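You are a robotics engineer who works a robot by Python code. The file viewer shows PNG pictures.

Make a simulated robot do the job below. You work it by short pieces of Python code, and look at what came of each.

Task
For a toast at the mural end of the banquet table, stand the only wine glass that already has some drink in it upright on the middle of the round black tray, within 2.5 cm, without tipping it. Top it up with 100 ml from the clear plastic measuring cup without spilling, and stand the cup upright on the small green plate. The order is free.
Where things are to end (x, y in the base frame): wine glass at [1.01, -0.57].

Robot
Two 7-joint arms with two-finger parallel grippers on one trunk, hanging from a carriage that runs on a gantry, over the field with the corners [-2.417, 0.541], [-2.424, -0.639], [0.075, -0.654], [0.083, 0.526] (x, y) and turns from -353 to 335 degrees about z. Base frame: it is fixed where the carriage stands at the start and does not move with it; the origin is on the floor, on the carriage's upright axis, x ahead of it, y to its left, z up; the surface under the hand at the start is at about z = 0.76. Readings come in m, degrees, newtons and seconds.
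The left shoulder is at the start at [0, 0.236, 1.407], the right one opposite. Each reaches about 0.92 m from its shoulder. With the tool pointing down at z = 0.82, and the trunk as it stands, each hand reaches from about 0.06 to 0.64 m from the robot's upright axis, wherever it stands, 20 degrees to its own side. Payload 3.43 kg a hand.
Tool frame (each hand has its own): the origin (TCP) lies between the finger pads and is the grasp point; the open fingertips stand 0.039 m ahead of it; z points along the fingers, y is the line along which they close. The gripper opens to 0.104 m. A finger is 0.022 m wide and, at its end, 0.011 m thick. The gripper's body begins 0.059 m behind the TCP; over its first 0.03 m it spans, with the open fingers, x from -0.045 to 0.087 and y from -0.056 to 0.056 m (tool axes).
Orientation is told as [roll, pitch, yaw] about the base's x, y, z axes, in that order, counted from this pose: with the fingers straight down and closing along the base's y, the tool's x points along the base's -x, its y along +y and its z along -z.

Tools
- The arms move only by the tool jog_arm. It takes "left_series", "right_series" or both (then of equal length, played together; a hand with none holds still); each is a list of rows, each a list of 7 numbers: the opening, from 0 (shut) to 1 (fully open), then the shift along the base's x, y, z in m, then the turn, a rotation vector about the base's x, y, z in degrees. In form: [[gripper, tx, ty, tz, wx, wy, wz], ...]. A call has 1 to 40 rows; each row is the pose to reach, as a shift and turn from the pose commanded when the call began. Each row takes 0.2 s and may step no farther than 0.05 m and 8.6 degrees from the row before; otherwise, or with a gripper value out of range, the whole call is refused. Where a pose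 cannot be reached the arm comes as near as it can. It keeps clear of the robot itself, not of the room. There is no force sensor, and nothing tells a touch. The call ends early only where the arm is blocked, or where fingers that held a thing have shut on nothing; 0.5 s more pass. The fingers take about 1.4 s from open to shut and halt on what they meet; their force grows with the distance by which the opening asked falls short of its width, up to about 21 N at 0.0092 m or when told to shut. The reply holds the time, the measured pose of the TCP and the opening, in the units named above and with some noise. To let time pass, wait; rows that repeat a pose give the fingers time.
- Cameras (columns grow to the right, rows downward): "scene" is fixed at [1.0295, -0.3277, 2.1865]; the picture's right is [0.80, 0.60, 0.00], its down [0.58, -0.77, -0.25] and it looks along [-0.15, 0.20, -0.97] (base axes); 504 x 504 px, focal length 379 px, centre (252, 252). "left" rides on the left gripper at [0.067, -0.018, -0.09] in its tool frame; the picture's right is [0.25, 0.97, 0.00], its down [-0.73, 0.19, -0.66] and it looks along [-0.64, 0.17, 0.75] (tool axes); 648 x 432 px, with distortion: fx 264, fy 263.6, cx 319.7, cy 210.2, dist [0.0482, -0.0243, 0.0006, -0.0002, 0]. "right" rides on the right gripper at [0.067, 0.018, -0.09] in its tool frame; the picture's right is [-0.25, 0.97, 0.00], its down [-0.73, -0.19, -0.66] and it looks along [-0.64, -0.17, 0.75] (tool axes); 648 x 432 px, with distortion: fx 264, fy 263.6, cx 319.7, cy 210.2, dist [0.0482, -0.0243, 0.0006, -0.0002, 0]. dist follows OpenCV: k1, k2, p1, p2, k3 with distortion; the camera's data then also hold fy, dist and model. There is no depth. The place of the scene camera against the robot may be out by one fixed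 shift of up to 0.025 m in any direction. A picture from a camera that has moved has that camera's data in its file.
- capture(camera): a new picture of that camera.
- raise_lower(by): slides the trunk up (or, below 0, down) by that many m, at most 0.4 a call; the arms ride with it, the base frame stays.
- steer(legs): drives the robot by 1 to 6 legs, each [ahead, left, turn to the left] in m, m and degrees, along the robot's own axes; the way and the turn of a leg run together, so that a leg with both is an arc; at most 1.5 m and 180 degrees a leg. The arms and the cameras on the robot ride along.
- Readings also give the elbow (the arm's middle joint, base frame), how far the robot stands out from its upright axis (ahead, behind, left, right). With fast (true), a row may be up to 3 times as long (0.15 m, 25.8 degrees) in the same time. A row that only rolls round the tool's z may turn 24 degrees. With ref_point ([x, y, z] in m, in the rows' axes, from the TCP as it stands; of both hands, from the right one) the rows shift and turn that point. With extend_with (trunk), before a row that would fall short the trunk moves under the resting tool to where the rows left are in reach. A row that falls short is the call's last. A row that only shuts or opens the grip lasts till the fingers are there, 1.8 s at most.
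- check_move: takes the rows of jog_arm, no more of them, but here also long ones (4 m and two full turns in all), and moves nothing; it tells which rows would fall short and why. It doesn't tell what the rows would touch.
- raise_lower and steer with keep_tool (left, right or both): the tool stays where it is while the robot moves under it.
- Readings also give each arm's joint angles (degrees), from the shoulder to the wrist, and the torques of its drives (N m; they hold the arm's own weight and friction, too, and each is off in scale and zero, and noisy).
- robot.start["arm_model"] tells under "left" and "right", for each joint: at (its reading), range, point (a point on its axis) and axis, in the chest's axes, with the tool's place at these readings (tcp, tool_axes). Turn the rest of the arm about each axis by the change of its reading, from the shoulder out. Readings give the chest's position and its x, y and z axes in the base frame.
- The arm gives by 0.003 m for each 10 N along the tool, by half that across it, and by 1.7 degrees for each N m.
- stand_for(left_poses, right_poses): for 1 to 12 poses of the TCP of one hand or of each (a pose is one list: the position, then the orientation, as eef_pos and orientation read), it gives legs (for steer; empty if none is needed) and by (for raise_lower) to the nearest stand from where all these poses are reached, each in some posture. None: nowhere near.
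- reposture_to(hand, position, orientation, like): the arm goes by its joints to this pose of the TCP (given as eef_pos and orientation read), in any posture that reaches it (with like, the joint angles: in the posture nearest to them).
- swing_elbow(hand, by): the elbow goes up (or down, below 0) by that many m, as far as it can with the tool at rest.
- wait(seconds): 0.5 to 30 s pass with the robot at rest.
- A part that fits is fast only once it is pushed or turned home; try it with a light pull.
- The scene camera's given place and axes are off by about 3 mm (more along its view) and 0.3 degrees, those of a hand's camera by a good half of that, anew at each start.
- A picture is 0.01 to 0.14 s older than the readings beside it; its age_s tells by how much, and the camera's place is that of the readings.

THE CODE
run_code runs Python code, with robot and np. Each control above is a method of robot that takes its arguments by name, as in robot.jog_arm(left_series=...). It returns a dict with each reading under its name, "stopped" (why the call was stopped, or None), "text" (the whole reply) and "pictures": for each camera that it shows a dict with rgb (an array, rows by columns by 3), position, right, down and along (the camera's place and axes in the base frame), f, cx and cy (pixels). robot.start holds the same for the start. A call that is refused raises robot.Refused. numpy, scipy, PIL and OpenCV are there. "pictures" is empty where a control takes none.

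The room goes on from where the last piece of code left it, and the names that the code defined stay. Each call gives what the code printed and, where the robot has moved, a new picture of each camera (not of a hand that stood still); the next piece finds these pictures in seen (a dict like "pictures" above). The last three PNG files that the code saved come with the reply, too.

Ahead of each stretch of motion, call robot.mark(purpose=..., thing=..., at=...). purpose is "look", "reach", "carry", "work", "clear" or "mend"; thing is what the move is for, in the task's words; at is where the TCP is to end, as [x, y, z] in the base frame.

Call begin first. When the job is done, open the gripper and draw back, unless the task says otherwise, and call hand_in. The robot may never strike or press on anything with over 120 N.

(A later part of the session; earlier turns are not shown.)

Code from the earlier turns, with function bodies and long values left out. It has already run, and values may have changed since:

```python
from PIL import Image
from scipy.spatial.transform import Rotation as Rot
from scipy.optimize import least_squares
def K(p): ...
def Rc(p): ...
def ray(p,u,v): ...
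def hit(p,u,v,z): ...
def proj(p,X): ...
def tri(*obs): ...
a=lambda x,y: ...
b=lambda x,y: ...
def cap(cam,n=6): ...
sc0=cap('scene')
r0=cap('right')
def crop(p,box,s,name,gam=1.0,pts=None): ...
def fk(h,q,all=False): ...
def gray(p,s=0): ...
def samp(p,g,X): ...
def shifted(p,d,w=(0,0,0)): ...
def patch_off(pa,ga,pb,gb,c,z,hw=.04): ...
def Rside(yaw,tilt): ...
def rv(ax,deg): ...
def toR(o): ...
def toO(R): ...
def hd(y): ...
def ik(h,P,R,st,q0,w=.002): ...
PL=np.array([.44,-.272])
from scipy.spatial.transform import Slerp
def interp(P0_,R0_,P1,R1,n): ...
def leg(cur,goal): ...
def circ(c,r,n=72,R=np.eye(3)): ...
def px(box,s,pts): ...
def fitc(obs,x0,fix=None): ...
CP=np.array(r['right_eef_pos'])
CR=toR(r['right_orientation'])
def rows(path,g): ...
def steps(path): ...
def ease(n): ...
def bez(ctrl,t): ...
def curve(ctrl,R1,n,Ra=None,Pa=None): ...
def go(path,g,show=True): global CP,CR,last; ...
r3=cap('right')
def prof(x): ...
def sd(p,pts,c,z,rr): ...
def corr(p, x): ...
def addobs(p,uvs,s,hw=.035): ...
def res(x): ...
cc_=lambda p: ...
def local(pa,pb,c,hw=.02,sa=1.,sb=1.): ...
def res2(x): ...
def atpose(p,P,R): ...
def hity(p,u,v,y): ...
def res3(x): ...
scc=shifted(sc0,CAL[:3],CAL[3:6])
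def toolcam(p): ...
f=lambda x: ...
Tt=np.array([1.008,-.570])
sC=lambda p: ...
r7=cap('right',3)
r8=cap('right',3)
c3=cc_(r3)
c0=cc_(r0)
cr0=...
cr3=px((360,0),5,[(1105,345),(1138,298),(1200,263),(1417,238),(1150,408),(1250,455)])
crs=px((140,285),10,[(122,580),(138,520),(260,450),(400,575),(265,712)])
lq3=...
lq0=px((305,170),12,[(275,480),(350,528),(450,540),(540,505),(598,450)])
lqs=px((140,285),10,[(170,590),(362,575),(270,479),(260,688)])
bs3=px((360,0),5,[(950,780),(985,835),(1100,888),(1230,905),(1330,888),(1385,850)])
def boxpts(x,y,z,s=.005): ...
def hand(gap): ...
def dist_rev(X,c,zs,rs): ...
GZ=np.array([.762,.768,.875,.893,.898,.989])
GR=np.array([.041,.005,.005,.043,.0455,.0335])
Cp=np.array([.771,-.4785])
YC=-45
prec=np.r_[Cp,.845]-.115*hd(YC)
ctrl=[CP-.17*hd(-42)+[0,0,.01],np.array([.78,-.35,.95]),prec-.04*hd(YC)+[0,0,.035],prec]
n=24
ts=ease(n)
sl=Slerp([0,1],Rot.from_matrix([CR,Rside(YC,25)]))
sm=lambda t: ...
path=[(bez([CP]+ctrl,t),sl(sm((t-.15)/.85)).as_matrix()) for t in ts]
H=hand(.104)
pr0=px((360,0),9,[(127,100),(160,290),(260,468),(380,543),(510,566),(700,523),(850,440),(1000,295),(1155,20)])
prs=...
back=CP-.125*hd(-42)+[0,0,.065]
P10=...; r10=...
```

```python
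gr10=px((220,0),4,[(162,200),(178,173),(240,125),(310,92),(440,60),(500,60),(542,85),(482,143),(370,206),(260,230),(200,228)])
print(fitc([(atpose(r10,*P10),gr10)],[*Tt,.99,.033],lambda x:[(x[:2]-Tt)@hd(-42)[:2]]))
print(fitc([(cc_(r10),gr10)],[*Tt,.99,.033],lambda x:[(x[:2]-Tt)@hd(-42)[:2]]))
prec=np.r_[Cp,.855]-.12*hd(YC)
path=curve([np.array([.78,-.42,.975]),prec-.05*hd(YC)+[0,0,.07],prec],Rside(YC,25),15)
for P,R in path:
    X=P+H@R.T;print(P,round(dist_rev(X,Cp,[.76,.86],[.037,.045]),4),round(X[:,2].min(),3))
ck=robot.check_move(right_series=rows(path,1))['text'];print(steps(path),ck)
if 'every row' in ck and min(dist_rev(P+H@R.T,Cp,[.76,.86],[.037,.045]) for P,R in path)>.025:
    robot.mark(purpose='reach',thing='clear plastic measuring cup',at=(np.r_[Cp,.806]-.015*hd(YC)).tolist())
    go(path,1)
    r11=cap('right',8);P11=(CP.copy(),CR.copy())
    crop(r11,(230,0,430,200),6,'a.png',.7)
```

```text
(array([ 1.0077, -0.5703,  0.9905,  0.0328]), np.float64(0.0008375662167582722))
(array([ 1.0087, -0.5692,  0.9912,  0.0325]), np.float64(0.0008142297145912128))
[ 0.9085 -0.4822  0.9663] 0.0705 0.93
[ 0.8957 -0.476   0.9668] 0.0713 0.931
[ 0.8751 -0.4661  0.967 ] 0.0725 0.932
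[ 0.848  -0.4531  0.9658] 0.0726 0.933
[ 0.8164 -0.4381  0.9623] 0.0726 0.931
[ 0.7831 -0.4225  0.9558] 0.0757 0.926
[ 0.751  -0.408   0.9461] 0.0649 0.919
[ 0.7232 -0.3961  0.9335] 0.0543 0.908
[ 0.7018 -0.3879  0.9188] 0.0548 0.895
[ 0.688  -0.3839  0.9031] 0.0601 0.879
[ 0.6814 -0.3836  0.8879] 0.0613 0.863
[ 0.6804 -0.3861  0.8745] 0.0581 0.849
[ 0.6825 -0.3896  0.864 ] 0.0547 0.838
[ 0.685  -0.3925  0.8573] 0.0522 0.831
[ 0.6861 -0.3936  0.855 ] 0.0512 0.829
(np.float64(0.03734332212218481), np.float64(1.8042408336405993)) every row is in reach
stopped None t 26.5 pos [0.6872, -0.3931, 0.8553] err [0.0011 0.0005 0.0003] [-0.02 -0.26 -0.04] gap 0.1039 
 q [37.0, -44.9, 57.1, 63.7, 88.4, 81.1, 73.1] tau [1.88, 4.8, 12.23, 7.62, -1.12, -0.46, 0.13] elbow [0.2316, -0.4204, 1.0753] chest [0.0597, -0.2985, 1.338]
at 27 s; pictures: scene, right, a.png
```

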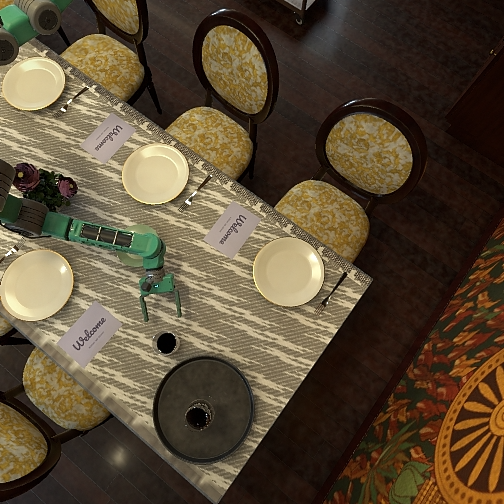

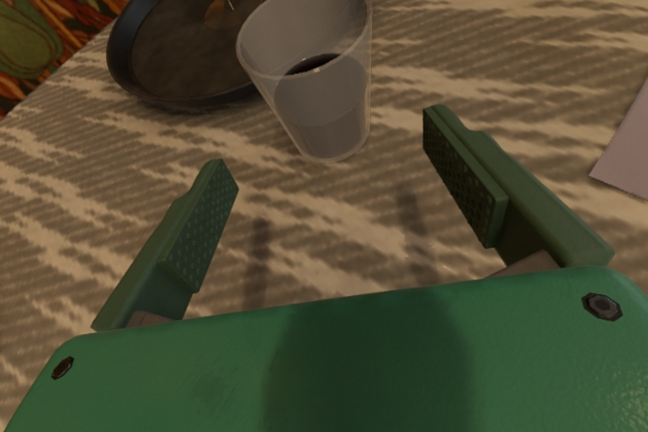

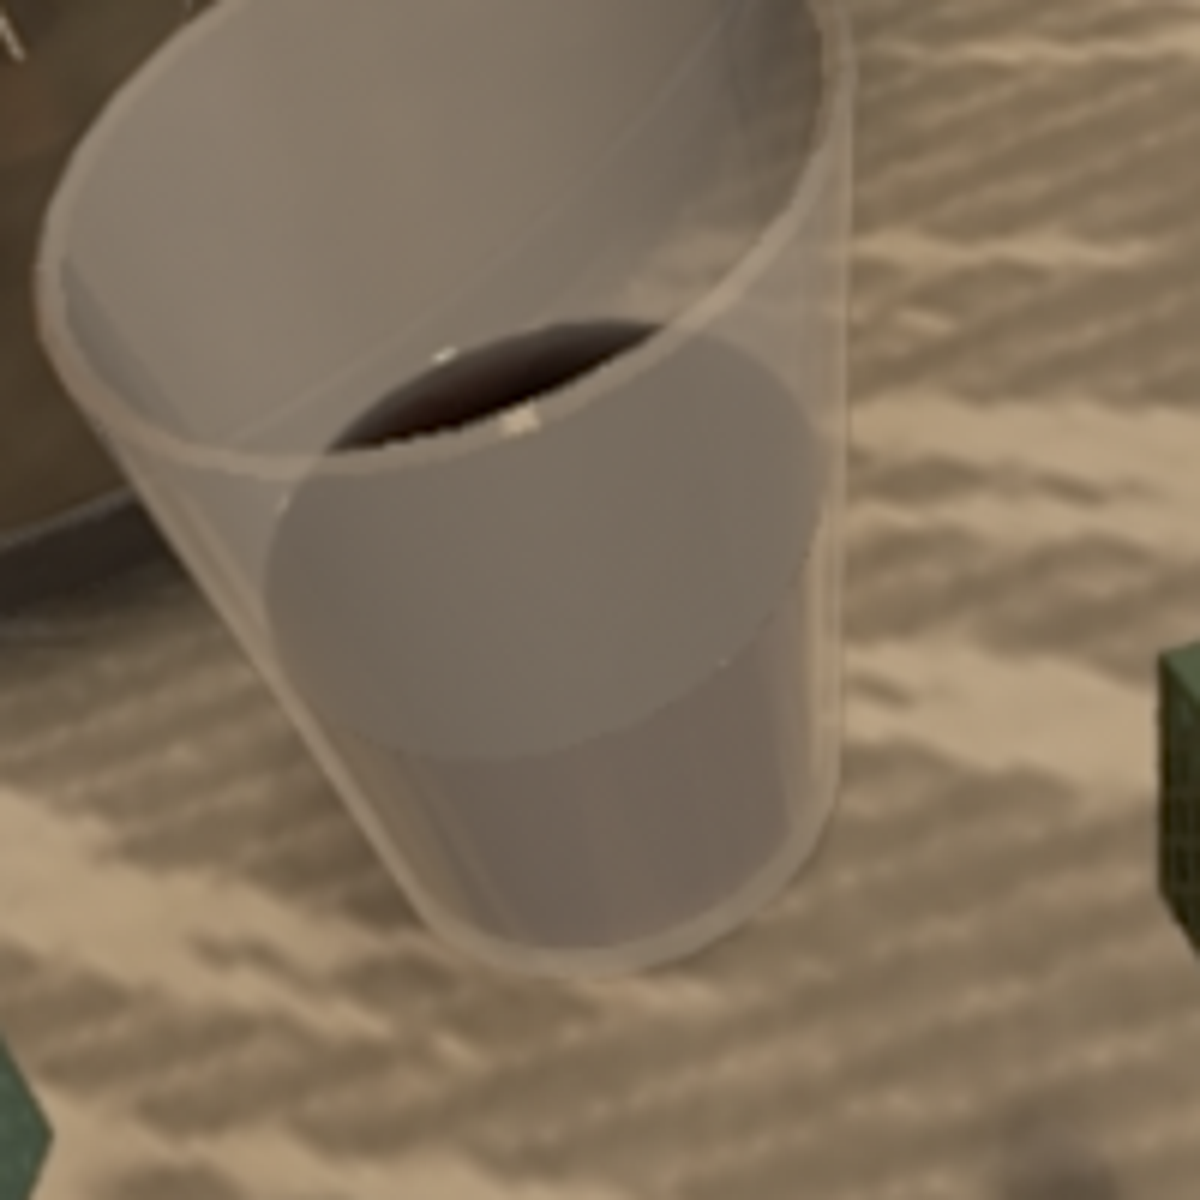

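```python
c11=atpose(r11,*P11)
B=(230,0)
ro=px(B,6,[(220,0),(130,80),(60,180),(36,290),(180,461),(290,478),(420,465),(520,434),(620,388),(720,315),(800,228),(857,90)])
ri=px(B,6,[(61,280),(90,360),(150,420),(230,447),(330,451),(450,427),(560,388),(662,328),(750,250),(810,150),(823,60)])
lq=px(B,6,[(328,448),(390,390),(500,338),(600,319),(660,325),(750,355),(810,430),(818,520),(780,608),(722,663),(620,728),(500,757),(400,747),(300,685),(267,590),(285,510)])
bo=px(B,6,[(425,925),(480,965),(570,983),(680,965),(770,908),(825,835)])
bi=px(B,6,[(470,920),(520,943),(580,948),(670,932),(740,893),(785,840)])
so=px(B,6,[(100,440),(170,545),(250,662),(330,785),(400,890),(853,200),(850,330),(846,520),(842,720)])
def cd(p,pts,c,z,r_): return [np.linalg.norm(hit(p,u,v,z)[:2]-c)-r_ for u,v in pts]
def cupres(x,z0):
    c=x[:2];z1,rb,rt,w,zl,zb=x[2:8];ro_=lambda z:rb+(rt-rb)*(z-z0)/(z1-z0);zz=np.linspace(z0,z1,200)
    return np.r_[cd(c11,ro,c,z1,rt),cd(c11,ri,c,z1,rt-w),cd(c11,lq,c,zl,x[8]),cd(c11,bo,c,z0,rb),cd(c11,bi,c,zb,ro_(zb)-ro_(zl)+x[8]),sd(c11,so,c,zz,ro_(zz))]*1000
for z0 in [.758,.760]:
    o=least_squares(cupres,[*Cp,.857,.036,.044,.002,.807,.763,.036],args=(z0,),diff_step=1e-5);print(o.x.round(5),o.fun.std())
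print(o.fun.round(1))
x=o.x;print('tool',CR.T@(np.r_[x[:2],.8]-CP))
crop(c3,(530,20,648,190),6,'a.png',.6,[circ([*x[:2],x[2]],x[4]),circ([*x[:2],x[6]],x[8]),circ([*x[:2],.76],x[3])])
crop(c0,(305,170,385,245),12,'b.png',.7,[circ([*x[:2],x[2]],x[4]),circ([*x[:2],x[6]],x[8]),circ([*x[:2],.76],x[3])])
```

```text
[ 0.7686 -0.4763  0.8548  0.0359  0.043   0.0032  0.8084  0.7624  0.0361] 0.22455188711827417
[ 0.7672 -0.4752  0.8559  0.0355  0.0425  0.0032  0.8099  0.7644  0.0357] 0.22226225832710866
[ 0.2 -0.1 -0.1 -0.2  0.   0.   0.1 -0.   0.2  0.   0.  -0.1  0.1 -0.2  0.4  0.3 -0.  -0.6 -0.2 -0.   0.3  0.1 -0.2 -0.2  0.2 -0.1  0.2 -0.2  0.3  0.   0.3
  0.5 -0.3  0.1  0.  -0.1 -0.2 -0.1  0.1  0.1  0.1 -0.2  0.1 -0.1  0.  -0.6 -0.1 -0.2  0.3  0.5 -0.1  0.3  0.2 -0.   0.2  0.1 -0.3 -0.3 -0.2 -0. ]
tool [-0.0012  0.0003  0.1275]
at 27 s; pictures: a.png, b.png
```

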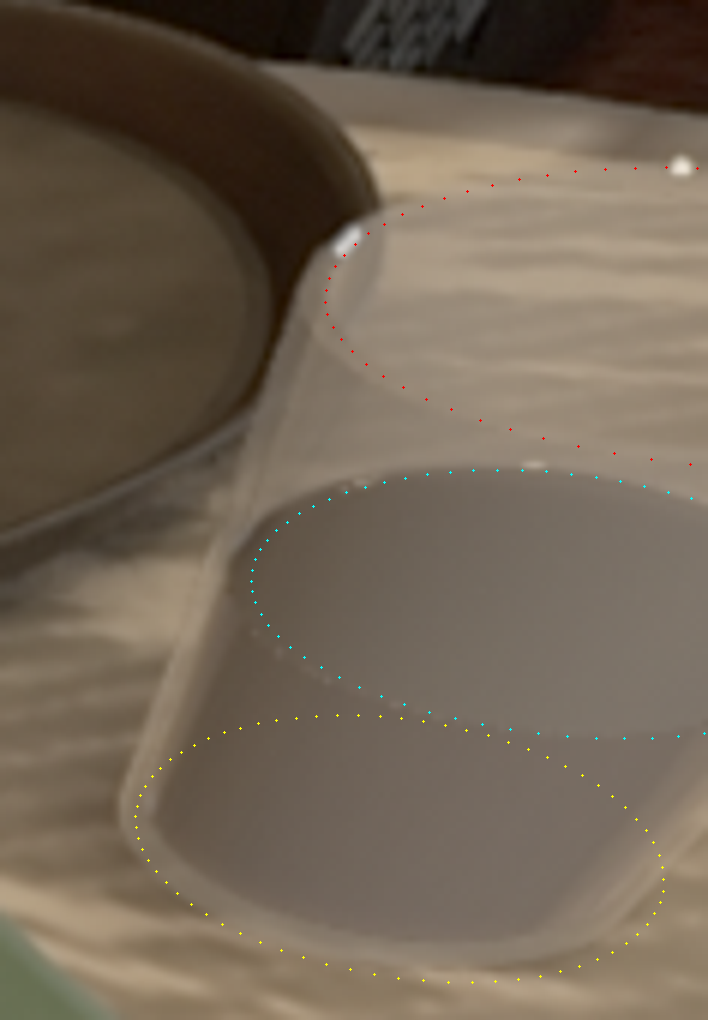

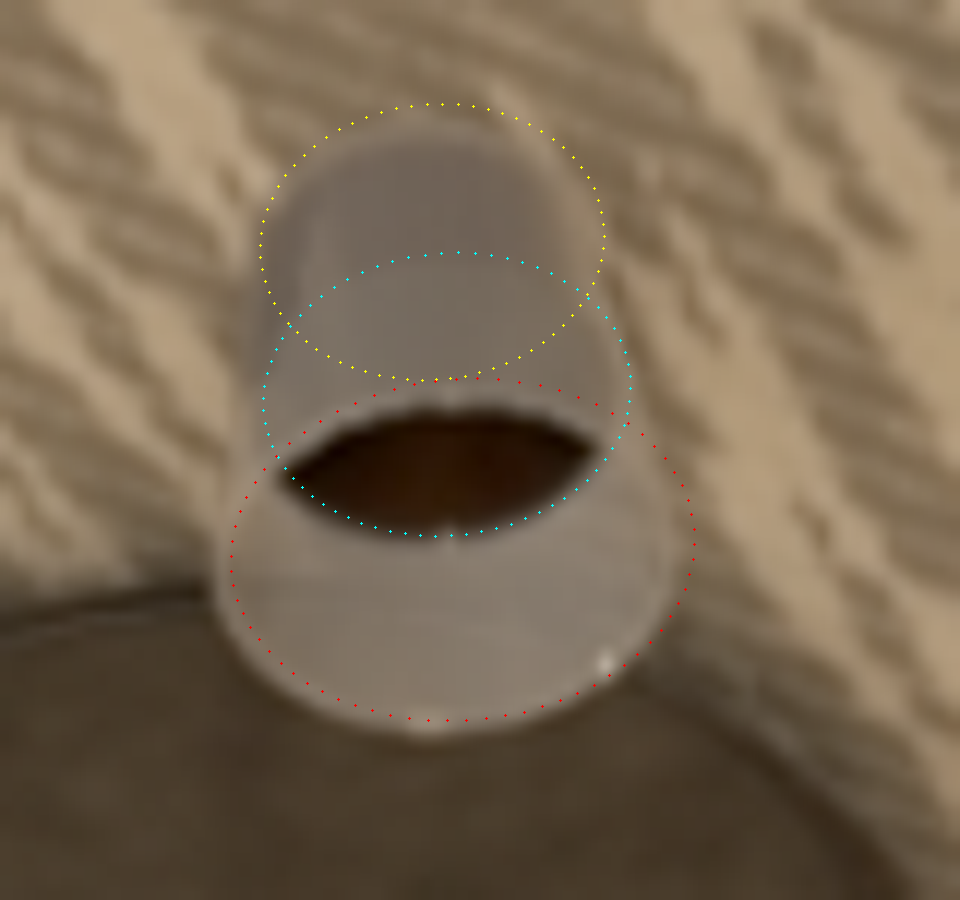

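```python
Cp=np.array([.7692,-.4768])
gp=np.r_[Cp,.805]-.014*hd(YC)
path=curve([gp-.06*hd(YC)+[0,0,.015],gp],CR,10)
print(steps(path),min(dist_rev(P+H@R.T,Cp,[.757,.855],[.036,.0433]) for P,R in path),robot.check_move(right_series=rows(path,1))['text'])
go(path,1)
r12=cap('right',8);P12=(CP.copy(),CR.copy())
crop(r12,(130,0,480,320),4,'a.png',.7)
crop(atpose(r12,*P12),(130,0,480,320),3,'b.png',.7,[circ([*Cp,.854],.0432),circ([*Cp,.8077],.0363),circ([*Cp,.757],.036)])
```

```text
(np.float64(0.01791999860237879), np.float64(3.89536803430295e-15)) 0.011898519541682697 every row is in reach
stopped None t 29.0 pos [0.7608, -0.4661, 0.8041] err [ 0.0015  0.0008 -0.0009] [-0.02 -0.26 -0.04] gap 0.1039 
 q [53.0, -27.5, 47.4, 50.7, 90.5, 61.2, 79.8] tau [1.48, 8.0, 13.25, 7.44, -1.03, -0.3, 0.17] elbow [0.2869, -0.3977, 1.0559] chest [0.0597, -0.2986, 1.338]
at 29 s; pictures: scene, right, a.png, b.png
```

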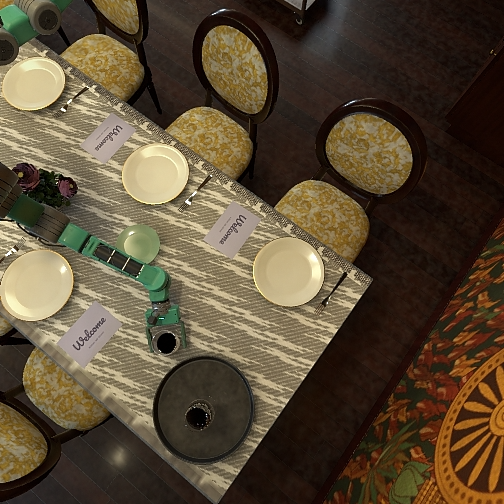

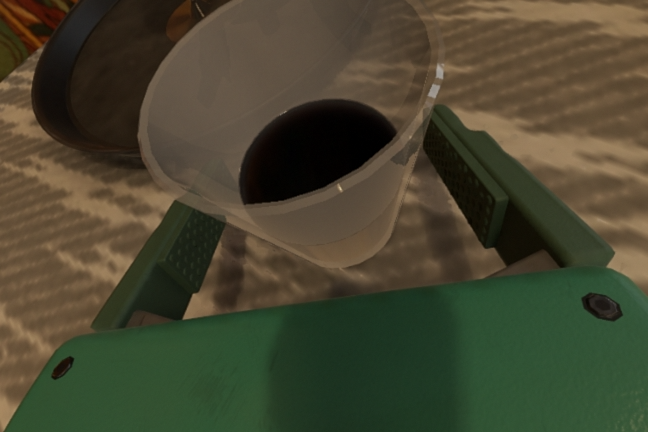

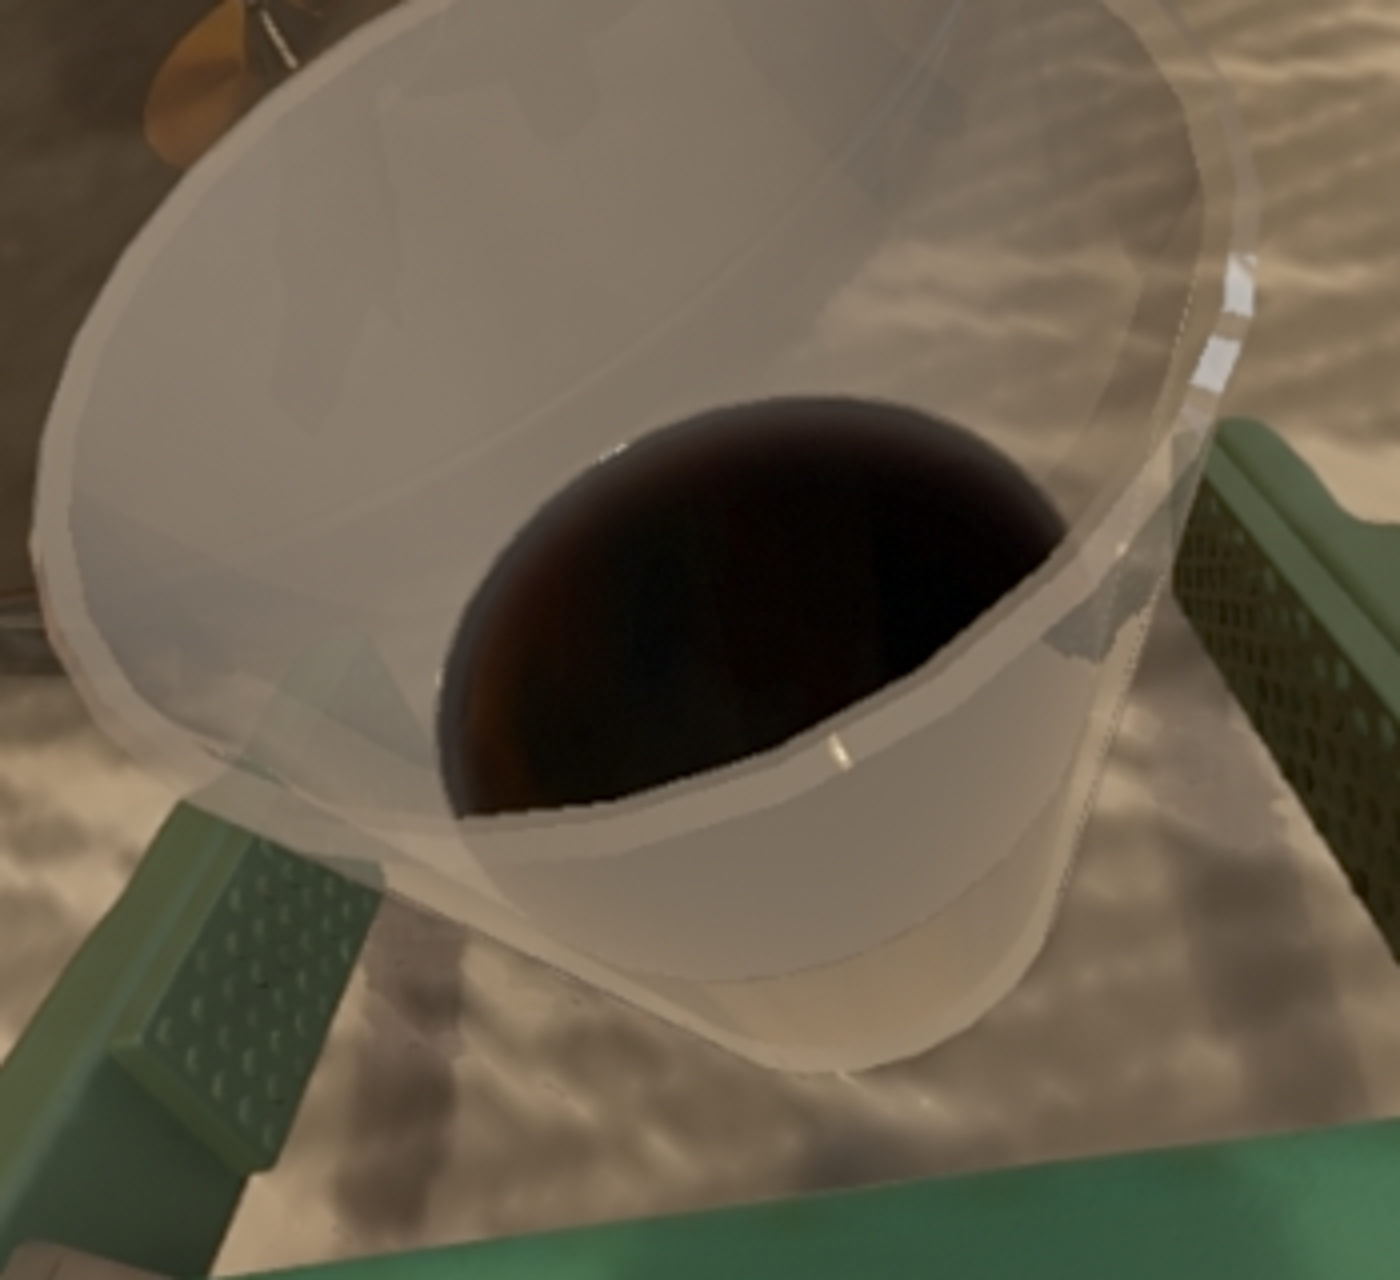

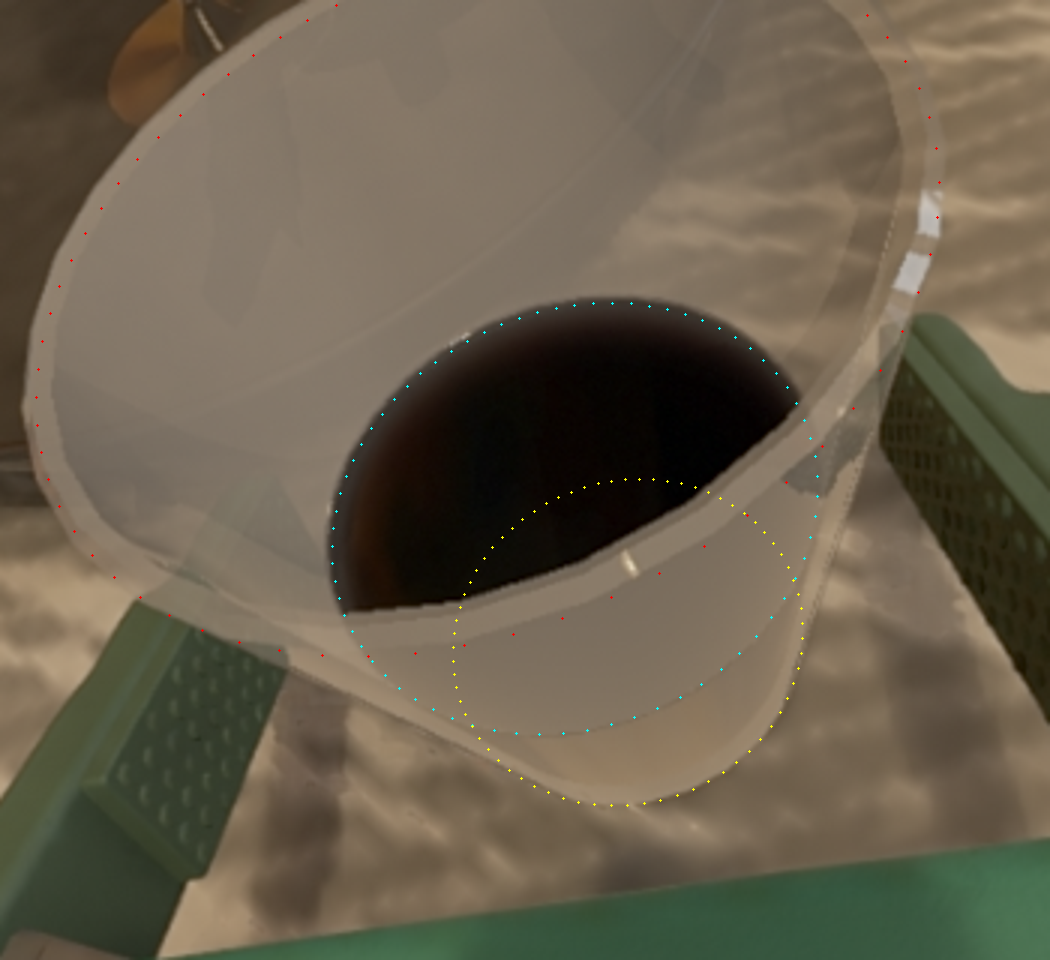

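```python
GC=.69
go([(CP,CR)],GC)
r13=cap('right',8);P13=(CP.copy(),CR.copy())
c12=atpose(r12,*P12);B=(130,0)
ro2=px(B,4,[(410,0),(300,72),(185,172),(110,270),(50,410),(33,540),(62,660),(560,860),(700,830),(850,772),(1000,675),(1130,555),(1225,390),(1257,260),(1245,130),(1190,20)])
ri2=px(B,4,[(69,520),(85,615),(140,705),(460,820),(610,803),(760,757),(900,685),(1000,608),(1068,538),(1190,330),(1203,200),(1180,90)])
lq2=px(B,4,[(457,817),(437,720),(455,625),(520,525),(620,448),(720,407),(820,395),(920,412),(1000,458),(1066,530),(1040,815),(950,905),(850,960),(730,982),(620,968),(520,910)])
bo2=px(B,4,[(760,1060),(840,1074),(920,1058),(990,1015),(1035,960)])
bi2=px(B,4,[(780,1042),(850,1052),(920,1032),(980,990),(1012,940)])
so2=px(B,4,[(200,808),(380,890),(560,968),(700,1033),(1060,890),(1100,770),(1140,650),(1190,500)])
def cupres2(x):
    z0=x[9];c=x[:2];z1,rb,rt,w,zl,zb=x[2:8];ro_=lambda z:rb+(rt-rb)*(z-z0)/(z1-z0);zz=np.linspace(z0,z1,200)
    p=shifted(c12,x[10:13])
    return np.r_[cupres(x,z0),np.r_[cd(p,ro2,c,z1,rt),cd(p,ri2,c,z1,rt-w),cd(p,lq2,c,zl,x[8]),cd(p,bo2,c,z0,rb),cd(p,bi2,c,zb,ro_(zb)-ro_(zl)+x[8]),sd(p,so2,c,zz,ro_(zz))]*1000,x[10:13]*1000]
o=least_squares(cupres2,[*Cp,.854,.036,.043,.003,.807,.761,.036,.757,1e-4,1e-4,1e-4],x_scale=.001);print(o.x.round(5),o.fun.std());print(o.fun.round(1))
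CX=o.x.copy()
Image.fromarray(np.hstack([255*(r12['rgb'][:330,130:480]/255)**.6,255*(r13['rgb'][:330,130:480]/255)**.6]).astype(np.uint8)).resize((1400,660),Image.BICUBIC).save('a.png')
```

```text
stopped None t 30.7 pos [0.7605, -0.4662, 0.8039] err [ 0.0012  0.0007 -0.0011] [-0.02 -0.26 -0.14] gap 0.0788 
 q [53.0, -27.5, 47.4, 50.7, 90.5, 61.2, 79.8] tau [1.8, 8.26, 12.95, 7.05, -1.04, -0.38, 0.17] elbow [0.2869, -0.3977, 1.0559] chest [0.0596, -0.2986, 1.338]
[ 0.7677 -0.4755  0.8556  0.0352  0.0426  0.003   0.8094  0.7636  0.036   0.7586 -0.0002  0.0006 -0.0009] 0.3390970900426358
[ 0.2 -0.1 -0.  -0.1  0.2  0.2  0.2  0.1  0.4  0.2  0.2  0.   0.  -0.2  0.3  0.3 -0.1 -0.6 -0.3 -0.1  0.2  0.  -0.2 -0.3  0.1 -0.2  0.  -0.4  0.1 -0.1  0.1
  0.3 -0.4 -0.1 -0.1 -0.3 -0.3 -0.3 -0.   0.4  0.2 -0.3 -0.  -0.1  0.2 -0.7 -0.3 -0.4  0.1  0.3 -0.3  0.4  0.4  0.2  0.4  0.4 -0.2 -0.1  0.1  0.3  0.2  0.1
  0.5  0.3 -0.3 -0.3 -0.3 -0.1 -0.1  0.1  0.   0.2 -0.1 -0.2 -0.3 -0.  -0.2  0.1  0.3  0.1  0.   0.1  0.1  0.1 -0.   0.  -0.2  0.1 -0.5  0.   0.5  0.3  0.
  0.1  0.1  0.  -0.4 -0.1  0.1  0.   0.2  0.1  0.1 -0.2 -0.8  0.1  0.5  0.4  0.1 -0.3  1.   1.1  0.8 -0.4 -0.  -0.2 -0.7 -1.1 -0.6 -0.4 -0.3 -0.2 -0.2  0.6
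 -0.9]
at 31 s; pictures: scene, right, a.png
```

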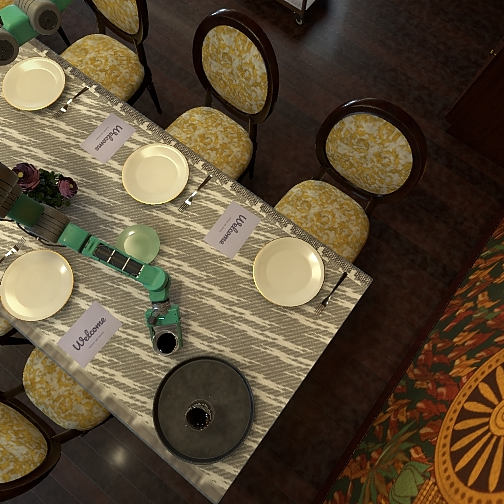

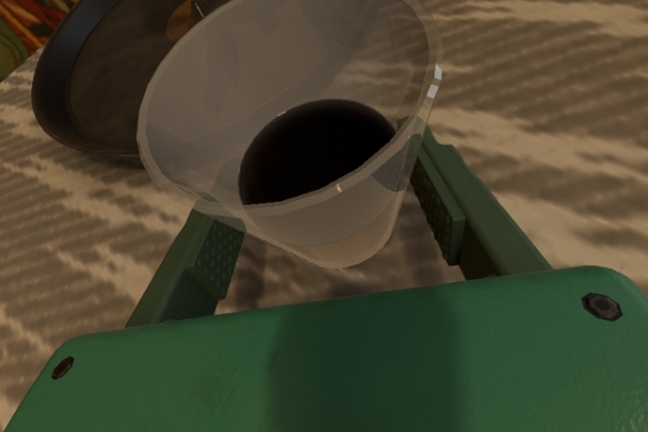

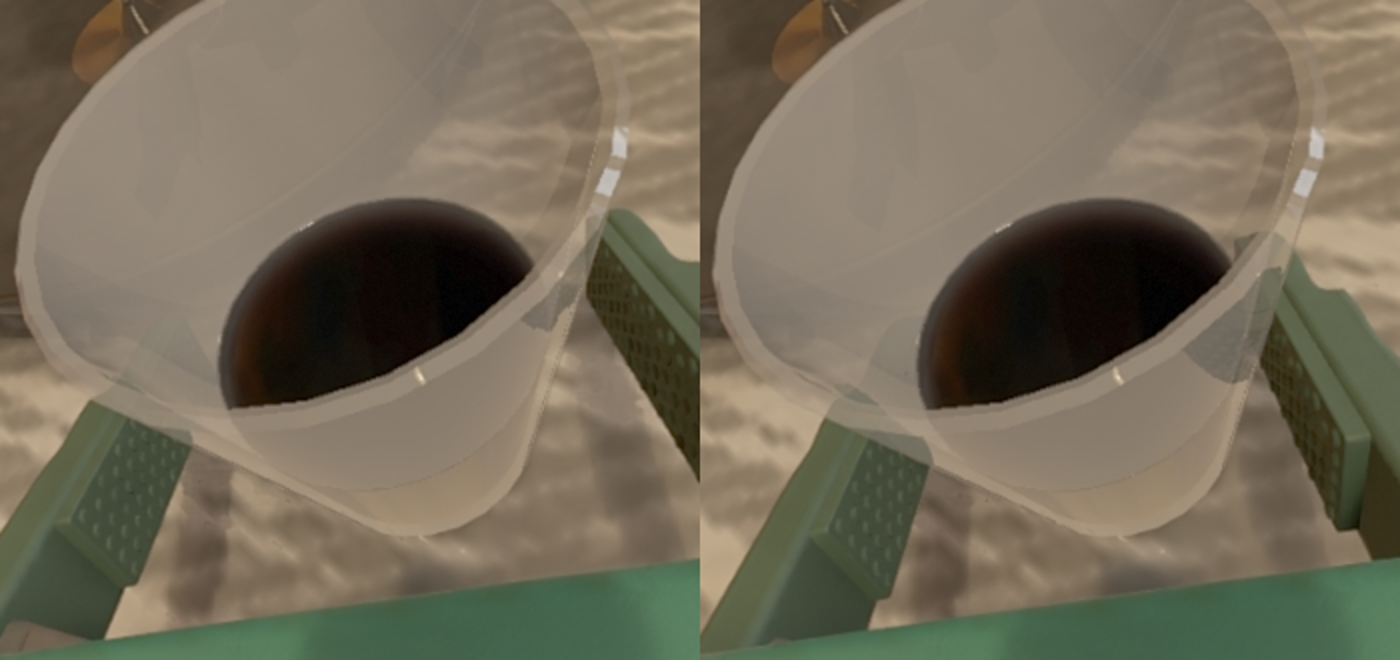

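```python
SCL=1.005
CH=.097*SCL;RB=.0352*SCL;RT=.0426*SCL;WL=.003;ZB=.0047;ZL=.0508*SCL
rin=lambda z:RB+(RT-RB)*z/CH-WL
Rcup_w=np.array([hd(YC),hd(YC+90),[0,0,1]]).T       # cup axes: ahead, left, up
Rtc=P13[1].T@Rcup_w
ptc=P13[1].T@(np.r_[CX[:2],CX[9]]-CX[10:13]-P13[0]);print(ptc);ptc[1]=0;ptc+=Rtc@[.0003,0,-.0006]
zz=np.linspace(ZB,CH,400)
def vol(n,d):
    # volume of the cup's inside under the plane n.x=d (cup axes)
    s=max(np.hypot(n[0],n[1]),1e-6);r_=rin(zz);u=np.clip((d-n[2]*zz)/s/r_,-1,1)
    A=r_**2*(np.pi-np.arccos(u)+u*np.sqrt(1-u*u));return np.sum((A[1:]+A[:-1])/2*np.diff(zz))*1e6
def keep(th,head=0):
    t=np.radians(th);n=np.array([0,-np.sin(t),np.cos(t)]);return vol(n,n@[0,rin(CH),CH]+head)
V0=vol([0,.01,1],ZL);print('V0',V0)
for th in range(44,76,2): print(th,round(keep(th),1),round(keep(th,.001),1),round(keep(th,.002),1))
GT=np.array([1.0080,-.5702]);GRZ=.9905
HG=hand(.079)
cup_pts=np.vstack([circ([0,0,z],RB+(RT-RB)*z/CH,90) for z in np.linspace(0,CH,40)])@Rtc.T+ptc
LIP=np.array([0,RT-.001,CH])
def pourpose(th,off,h,Y):
    Rw=rv(hd(Y),-th)@np.array([hd(Y),hd(Y+90),[0,0,1]]).T;R=Rw@Rtc.T
    lip=np.r_[GT,GRZ+h]-off*hd(Y+90);return lip-R@(ptc+Rtc@LIP),R
GZ[-1]=GRZ
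for th in [30,40,45,50,55,60,65,70]:
    print(th,[(off,h,round(1000*dist_rev(P+HG@R.T,GT,GZ,GR),1),round(1000*dist_rev(P+cup_pts@R.T,GT,GZ,GR),1)) for off,h in [(.014,.02),(.014,.025),(.014,.03),(.01,.03),(.025,.03)] for P,R in [pourpose(th,off,h,-55)]])
```

```text
[-0.0359  0.0005  0.0306]
V0 173.51537109336718
44 212.7 218.7 224.7
46 201.6 207.8 213.9
48 189.9 196.2 202.5
50 177.5 184.0 190.5
52 164.2 170.9 177.6
54 150.3 157.0 163.8
56 136.3 143.0 149.8
58 122.7 129.3 135.9
60 109.5 115.9 122.4
62 96.8 103.0 109.3
64 84.6 90.6 96.7
66 73.1 78.8 84.7
68 62.2 67.6 73.2
70 51.9 57.0 62.4
72 42.3 47.1 52.2
74 33.3 37.9 42.6
30 [(0.014, 0.02, np.float64(0.0), np.float64(0.0)), (0.014, 0.025, np.float64(0.0), np.float64(0.0)), (0.014, 0.03, np.float64(0.0), np.float64(0.5)), (0.01, 0.03, np.float64(0.0), np.float64(0.1)), (0.025, 0.03, np.float64(0.2), np.float64(9.0))]
40 [(0.014, 0.02, np.float64(0.0), np.float64(0.2)), (0.014, 0.025, np.float64(0.0), np.float64(2.8)), (0.014, 0.03, np.float64(0.0), np.float64(6.1)), (0.01, 0.03, np.float64(0.0), np.float64(3.2)), (0.025, 0.03, np.float64(5.4), np.float64(13.9))]
45 [(0.014, 0.02, np.float64(0.0), np.float64(1.6)), (0.014, 0.025, np.float64(0.0), np.float64(5.4)), (0.014, 0.03, np.float64(0.2), np.float64(9.1)), (0.01, 0.03, np.float64(0.0), np.float64(6.5)), (0.025, 0.03, np.float64(9.0), np.float64(16.3))]
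50 [(0.014, 0.02, np.float64(0.7), np.float64(3.9)), (0.014, 0.025, np.float64(1.5), np.float64(8.0)), (0.014, 0.03, np.float64(2.0), np.float64(12.1)), (0.01, 0.03, np.float64(0.1), np.float64(9.8)), (0.025, 0.03, np.float64(12.3), np.float64(18.5))]
55 [(0.014, 0.02, np.float64(4.0), np.float64(6.3)), (0.014, 0.025, np.float64(4.5), np.float64(10.6)), (0.014, 0.03, np.float64(5.2), np.float64(14.9)), (0.01, 0.03, np.float64(1.4), np.float64(12.9)), (0.025, 0.03, np.float64(15.5), np.float64(20.5))]
60 [(0.014, 0.02, np.float64(6.9), np.float64(8.7)), (0.014, 0.025, np.float64(7.5), np.float64(13.2)), (0.014, 0.03, np.float64(8.3), np.float64(17.7)), (0.01, 0.03, np.float64(4.5), np.float64(15.9)), (0.025, 0.03, np.float64(18.5), np.float64(22.4))]
65 [(0.014, 0.02, np.float64(9.7), np.float64(10.9)), (0.014, 0.025, np.float64(10.4), np.float64(15.6)), (0.014, 0.03, np.float64(11.1), np.float64(20.3)), (0.01, 0.03, np.float64(7.5), np.float64(18.8)), (0.025, 0.03, np.float64(21.2), np.float64(24.1))]
70 [(0.014, 0.02, np.float64(12.4), np.float64(13.1)), (0.014, 0.025, np.float64(13.1), np.float64(17.9)), (0.014, 0.03, np.float64(13.7), np.float64(22.7)), (0.01, 0.03, np.float64(10.1), np.float64(21.6)), (0.025, 0.03, np.float64(23.7), np.float64(25.7))]
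at 31 s; pictures: none, as the robot has not moved
```

```python
tc=toolcam(r3)
def hitx(p,u,v,x):
    o,r=ray(p,u,v);return o+r*(x-o[0])/r[0]
for uv in px((400,90),7,[(310,105),(410,190),(470,262),(595,283),(720,425),(800,480),(975,635)])+[(613,255)]: print(hitx(tc,*uv,.0095)-[0,.0524,0])
for uv in px((130,145),7,[(555,108),(470,225),(420,320),(320,385),(225,535),(5,840)])+[(92,326)]: print(hitx(tc,*uv,.0095)+[0,.0524,0])
YP=-55
Pe,Re=pourpose(40,.032,.035,YP);print(Pe)
n=28;ts=ease(n)
ctrl=[CP+[0,0,.12],Pe-.07*hd(YP+90)-.03*hd(YP)+[0,0,.005],Pe]
path=[]
for t in ts:
    Y=YC+(YP-YC)*sm(t/.8);th=40*sm((t-.45)/.55*.8)/sm(.8)
    R=rv(hd(Y),-th)@np.array([hd(Y),hd(Y+90),[0,0,1]]).T@Rtc.T;P=bez([CP]+ctrl,t);path.append((P,R))
    print(P,round(th,1),round(dist_rev(P+HG@R.T,GT,GZ,GR),4),round(dist_rev(P+cup_pts@R.T,GT,GZ,GR),4))
pp=[pourpose(th,np.interp(th,[40,50,60],[.032,.02,.016]),np.interp(th,[40,50,66],[.035,.026,.02]),YP) for th in [45,50,55,60,65,70]]
print(steps(path),robot.check_move(right_series=rows(path+pp,GC))['text'])
```

```text
[0.0095 0.0097 0.0371]
[0.0095 0.0104 0.022 ]
[0.0095 0.0099 0.0119]
[0.0095 0.0141 0.0067]
[ 0.0095  0.0131 -0.0086]
[ 0.0095  0.0138 -0.0142]
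[ 0.0095  0.014  -0.0266]
[ 0.0095  0.013  -0.0536]
[ 0.0095 -0.0091  0.0396]
[ 0.0095 -0.0102  0.0235]
[ 0.0095 -0.0093  0.0117]
[ 0.0095 -0.0144  0.0062]
[ 0.0095 -0.0139 -0.0083]
[ 0.0095 -0.015  -0.0306]
[ 0.0095 -0.0138 -0.0529]
[ 0.9211 -0.6153  1.013 ]
[ 0.7593 -0.4669  0.8061] 0.0 0.1781 0.1739
[ 0.7593 -0.467   0.8095] 0.0 0.1788 0.1731
[ 0.7595 -0.4673  0.815 ] 0.0 0.1798 0.1717
[ 0.7599 -0.4681  0.8226] 0.0 0.1812 0.1698
[ 0.7608 -0.4696  0.8321] 0.0 0.1818 0.1674
[ 0.7623 -0.4723  0.8432] 0.0 0.175 0.1645
[ 0.7646 -0.4764  0.8558] 0.0 0.1669 0.1612
[ 0.7679 -0.482   0.8694] 0.0 0.1576 0.1573
[ 0.7723 -0.4894  0.8839] 0.0 0.1474 0.1519
[ 0.778  -0.4985  0.8988] 0.0 0.1365 0.1452
[ 0.7849 -0.5092  0.9138] 0.0 0.1257 0.1371
[ 0.793  -0.5211  0.9285] 0.0 0.1152 0.128
[ 0.8021 -0.5338  0.9427] 0.0 0.1043 0.1182
[ 0.8122 -0.5469  0.9559] 0.7 0.0931 0.1084
[ 0.823  -0.5599  0.9679] 2.9 0.0822 0.1003
[ 0.8342 -0.5723  0.9786] 6.2 0.0723 0.0904
[ 0.8457 -0.5835  0.9877] 10.4 0.0638 0.0802
[ 0.857  -0.5932  0.9953] 15.0 0.0571 0.0709
[ 0.8679 -0.6012  1.0013] 19.6 0.0508 0.0625
[ 0.8783 -0.6073  1.0059] 24.1 0.0435 0.0549
[ 0.8878 -0.6117  1.0091] 28.1 0.0373 0.048
[ 0.8963 -0.6144  1.0112] 31.5 0.032 0.0418
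[ 0.9037 -0.6159  1.0124] 34.3 0.0269 0.0363
[ 0.9099 -0.6163  1.013 ] 36.5 0.0223 0.0315
[ 0.9148 -0.6162  1.0132] 38.1 0.0183 0.0277
[ 0.9182 -0.6158  1.0131] 39.2 0.0153 0.0248
[ 0.9204 -0.6155  1.013 ] 39.8 0.0135 0.0231
[ 0.9211 -0.6153  1.013 ] 40.0 0.0128 0.0225
(np.float64(0.02118087244732948), np.float64(4.667917907532761)) every row is in reach
at 31 s; pictures: scene
```

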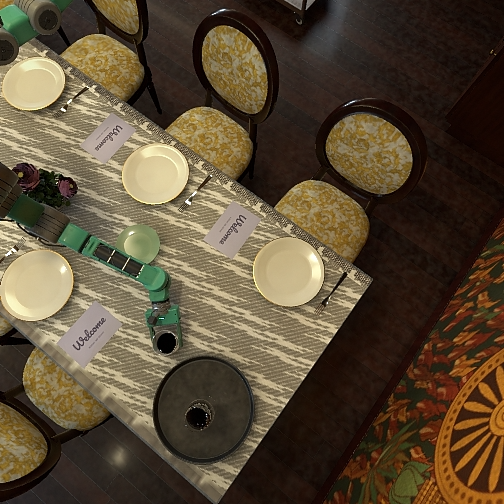

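```python
def hand(gap):
    h=gap/2
    return np.vstack([boxpts((-.011,.011),(s*h,s*(h+.011)),(.012,.039),.003) for s in(1,-1)]+[boxpts((-.011,.011),(s*h,s*(h+.015)),(-.059,.012),.003) for s in(1,-1)]+[boxpts((-.045,.087),(-.056,.056),(-.13,-.059),.008),boxpts((-.045,.045),(-.045,.045),(-.26,-.13),.015)])
HG=hand(.079)
robot.mark(purpose='carry',thing='clear plastic measuring cup',at=Pe.tolist())
go(path,GC)
r14=cap('right',8);P14=(CP.copy(),CR.copy());s14=cap('scene',4)
def cupcirc(P,R,z,r_): return P+(circ([0,0,z],r_)@Rtc.T+ptc)@R.T
from scipy.optimize import brentq
def liqline(P,R,V):
    n=(R@Rtc).T@[0,0,1];d=brentq(lambda d:vol(n,d)-V,-.1,.2)
    t=np.linspace(0,2*np.pi,90);k=(RT-RB)/CH;a0=RB-WL;m=n[0]*np.cos(t)+n[1]*np.sin(t)
    z=(d-a0*m)/(k*m+n[2]);X=np.c_[rin(z)*np.cos(t),rin(z)*np.sin(t),z][(z>=ZB)&(z<=CH)]
    return P+(X@Rtc.T+ptc)@R.T
c14=atpose(r14,*P14)
crop(c14,(0,0,480,320),3,'a.png',.55,[cupcirc(*P14,CH,RT),liqline(*P14,V0),circ([*GT,GRZ],.0328),cupcirc(*P14,0,RB)])
crop(c14,(0,0,240,280),5,'b.png',.5)
crop(sC(s14),(140,370,230,450),12,'c.png',.6,[cupcirc(*P14,CH,RT),circ([*GT,GRZ],.033)])
```

```text
stopped None t 36.5 pos [0.9216, -0.6152, 1.0123] err [ 0.0005  0.0001 -0.0007] [ 0.19 -0.23  0.15] gap 0.0788 
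 q [66.7, 18.3, 46.0, 21.4, 85.2, 81.8, 21.3] tau [1.22, 22.16, 18.47, 8.8, -1.78, -0.83, 0.21] elbow [0.4849, -0.4048, 1.1492] chest [0.0595, -0.2986, 1.338]
at 37 s; pictures: scene, right, a.png, b.png, c.png
```

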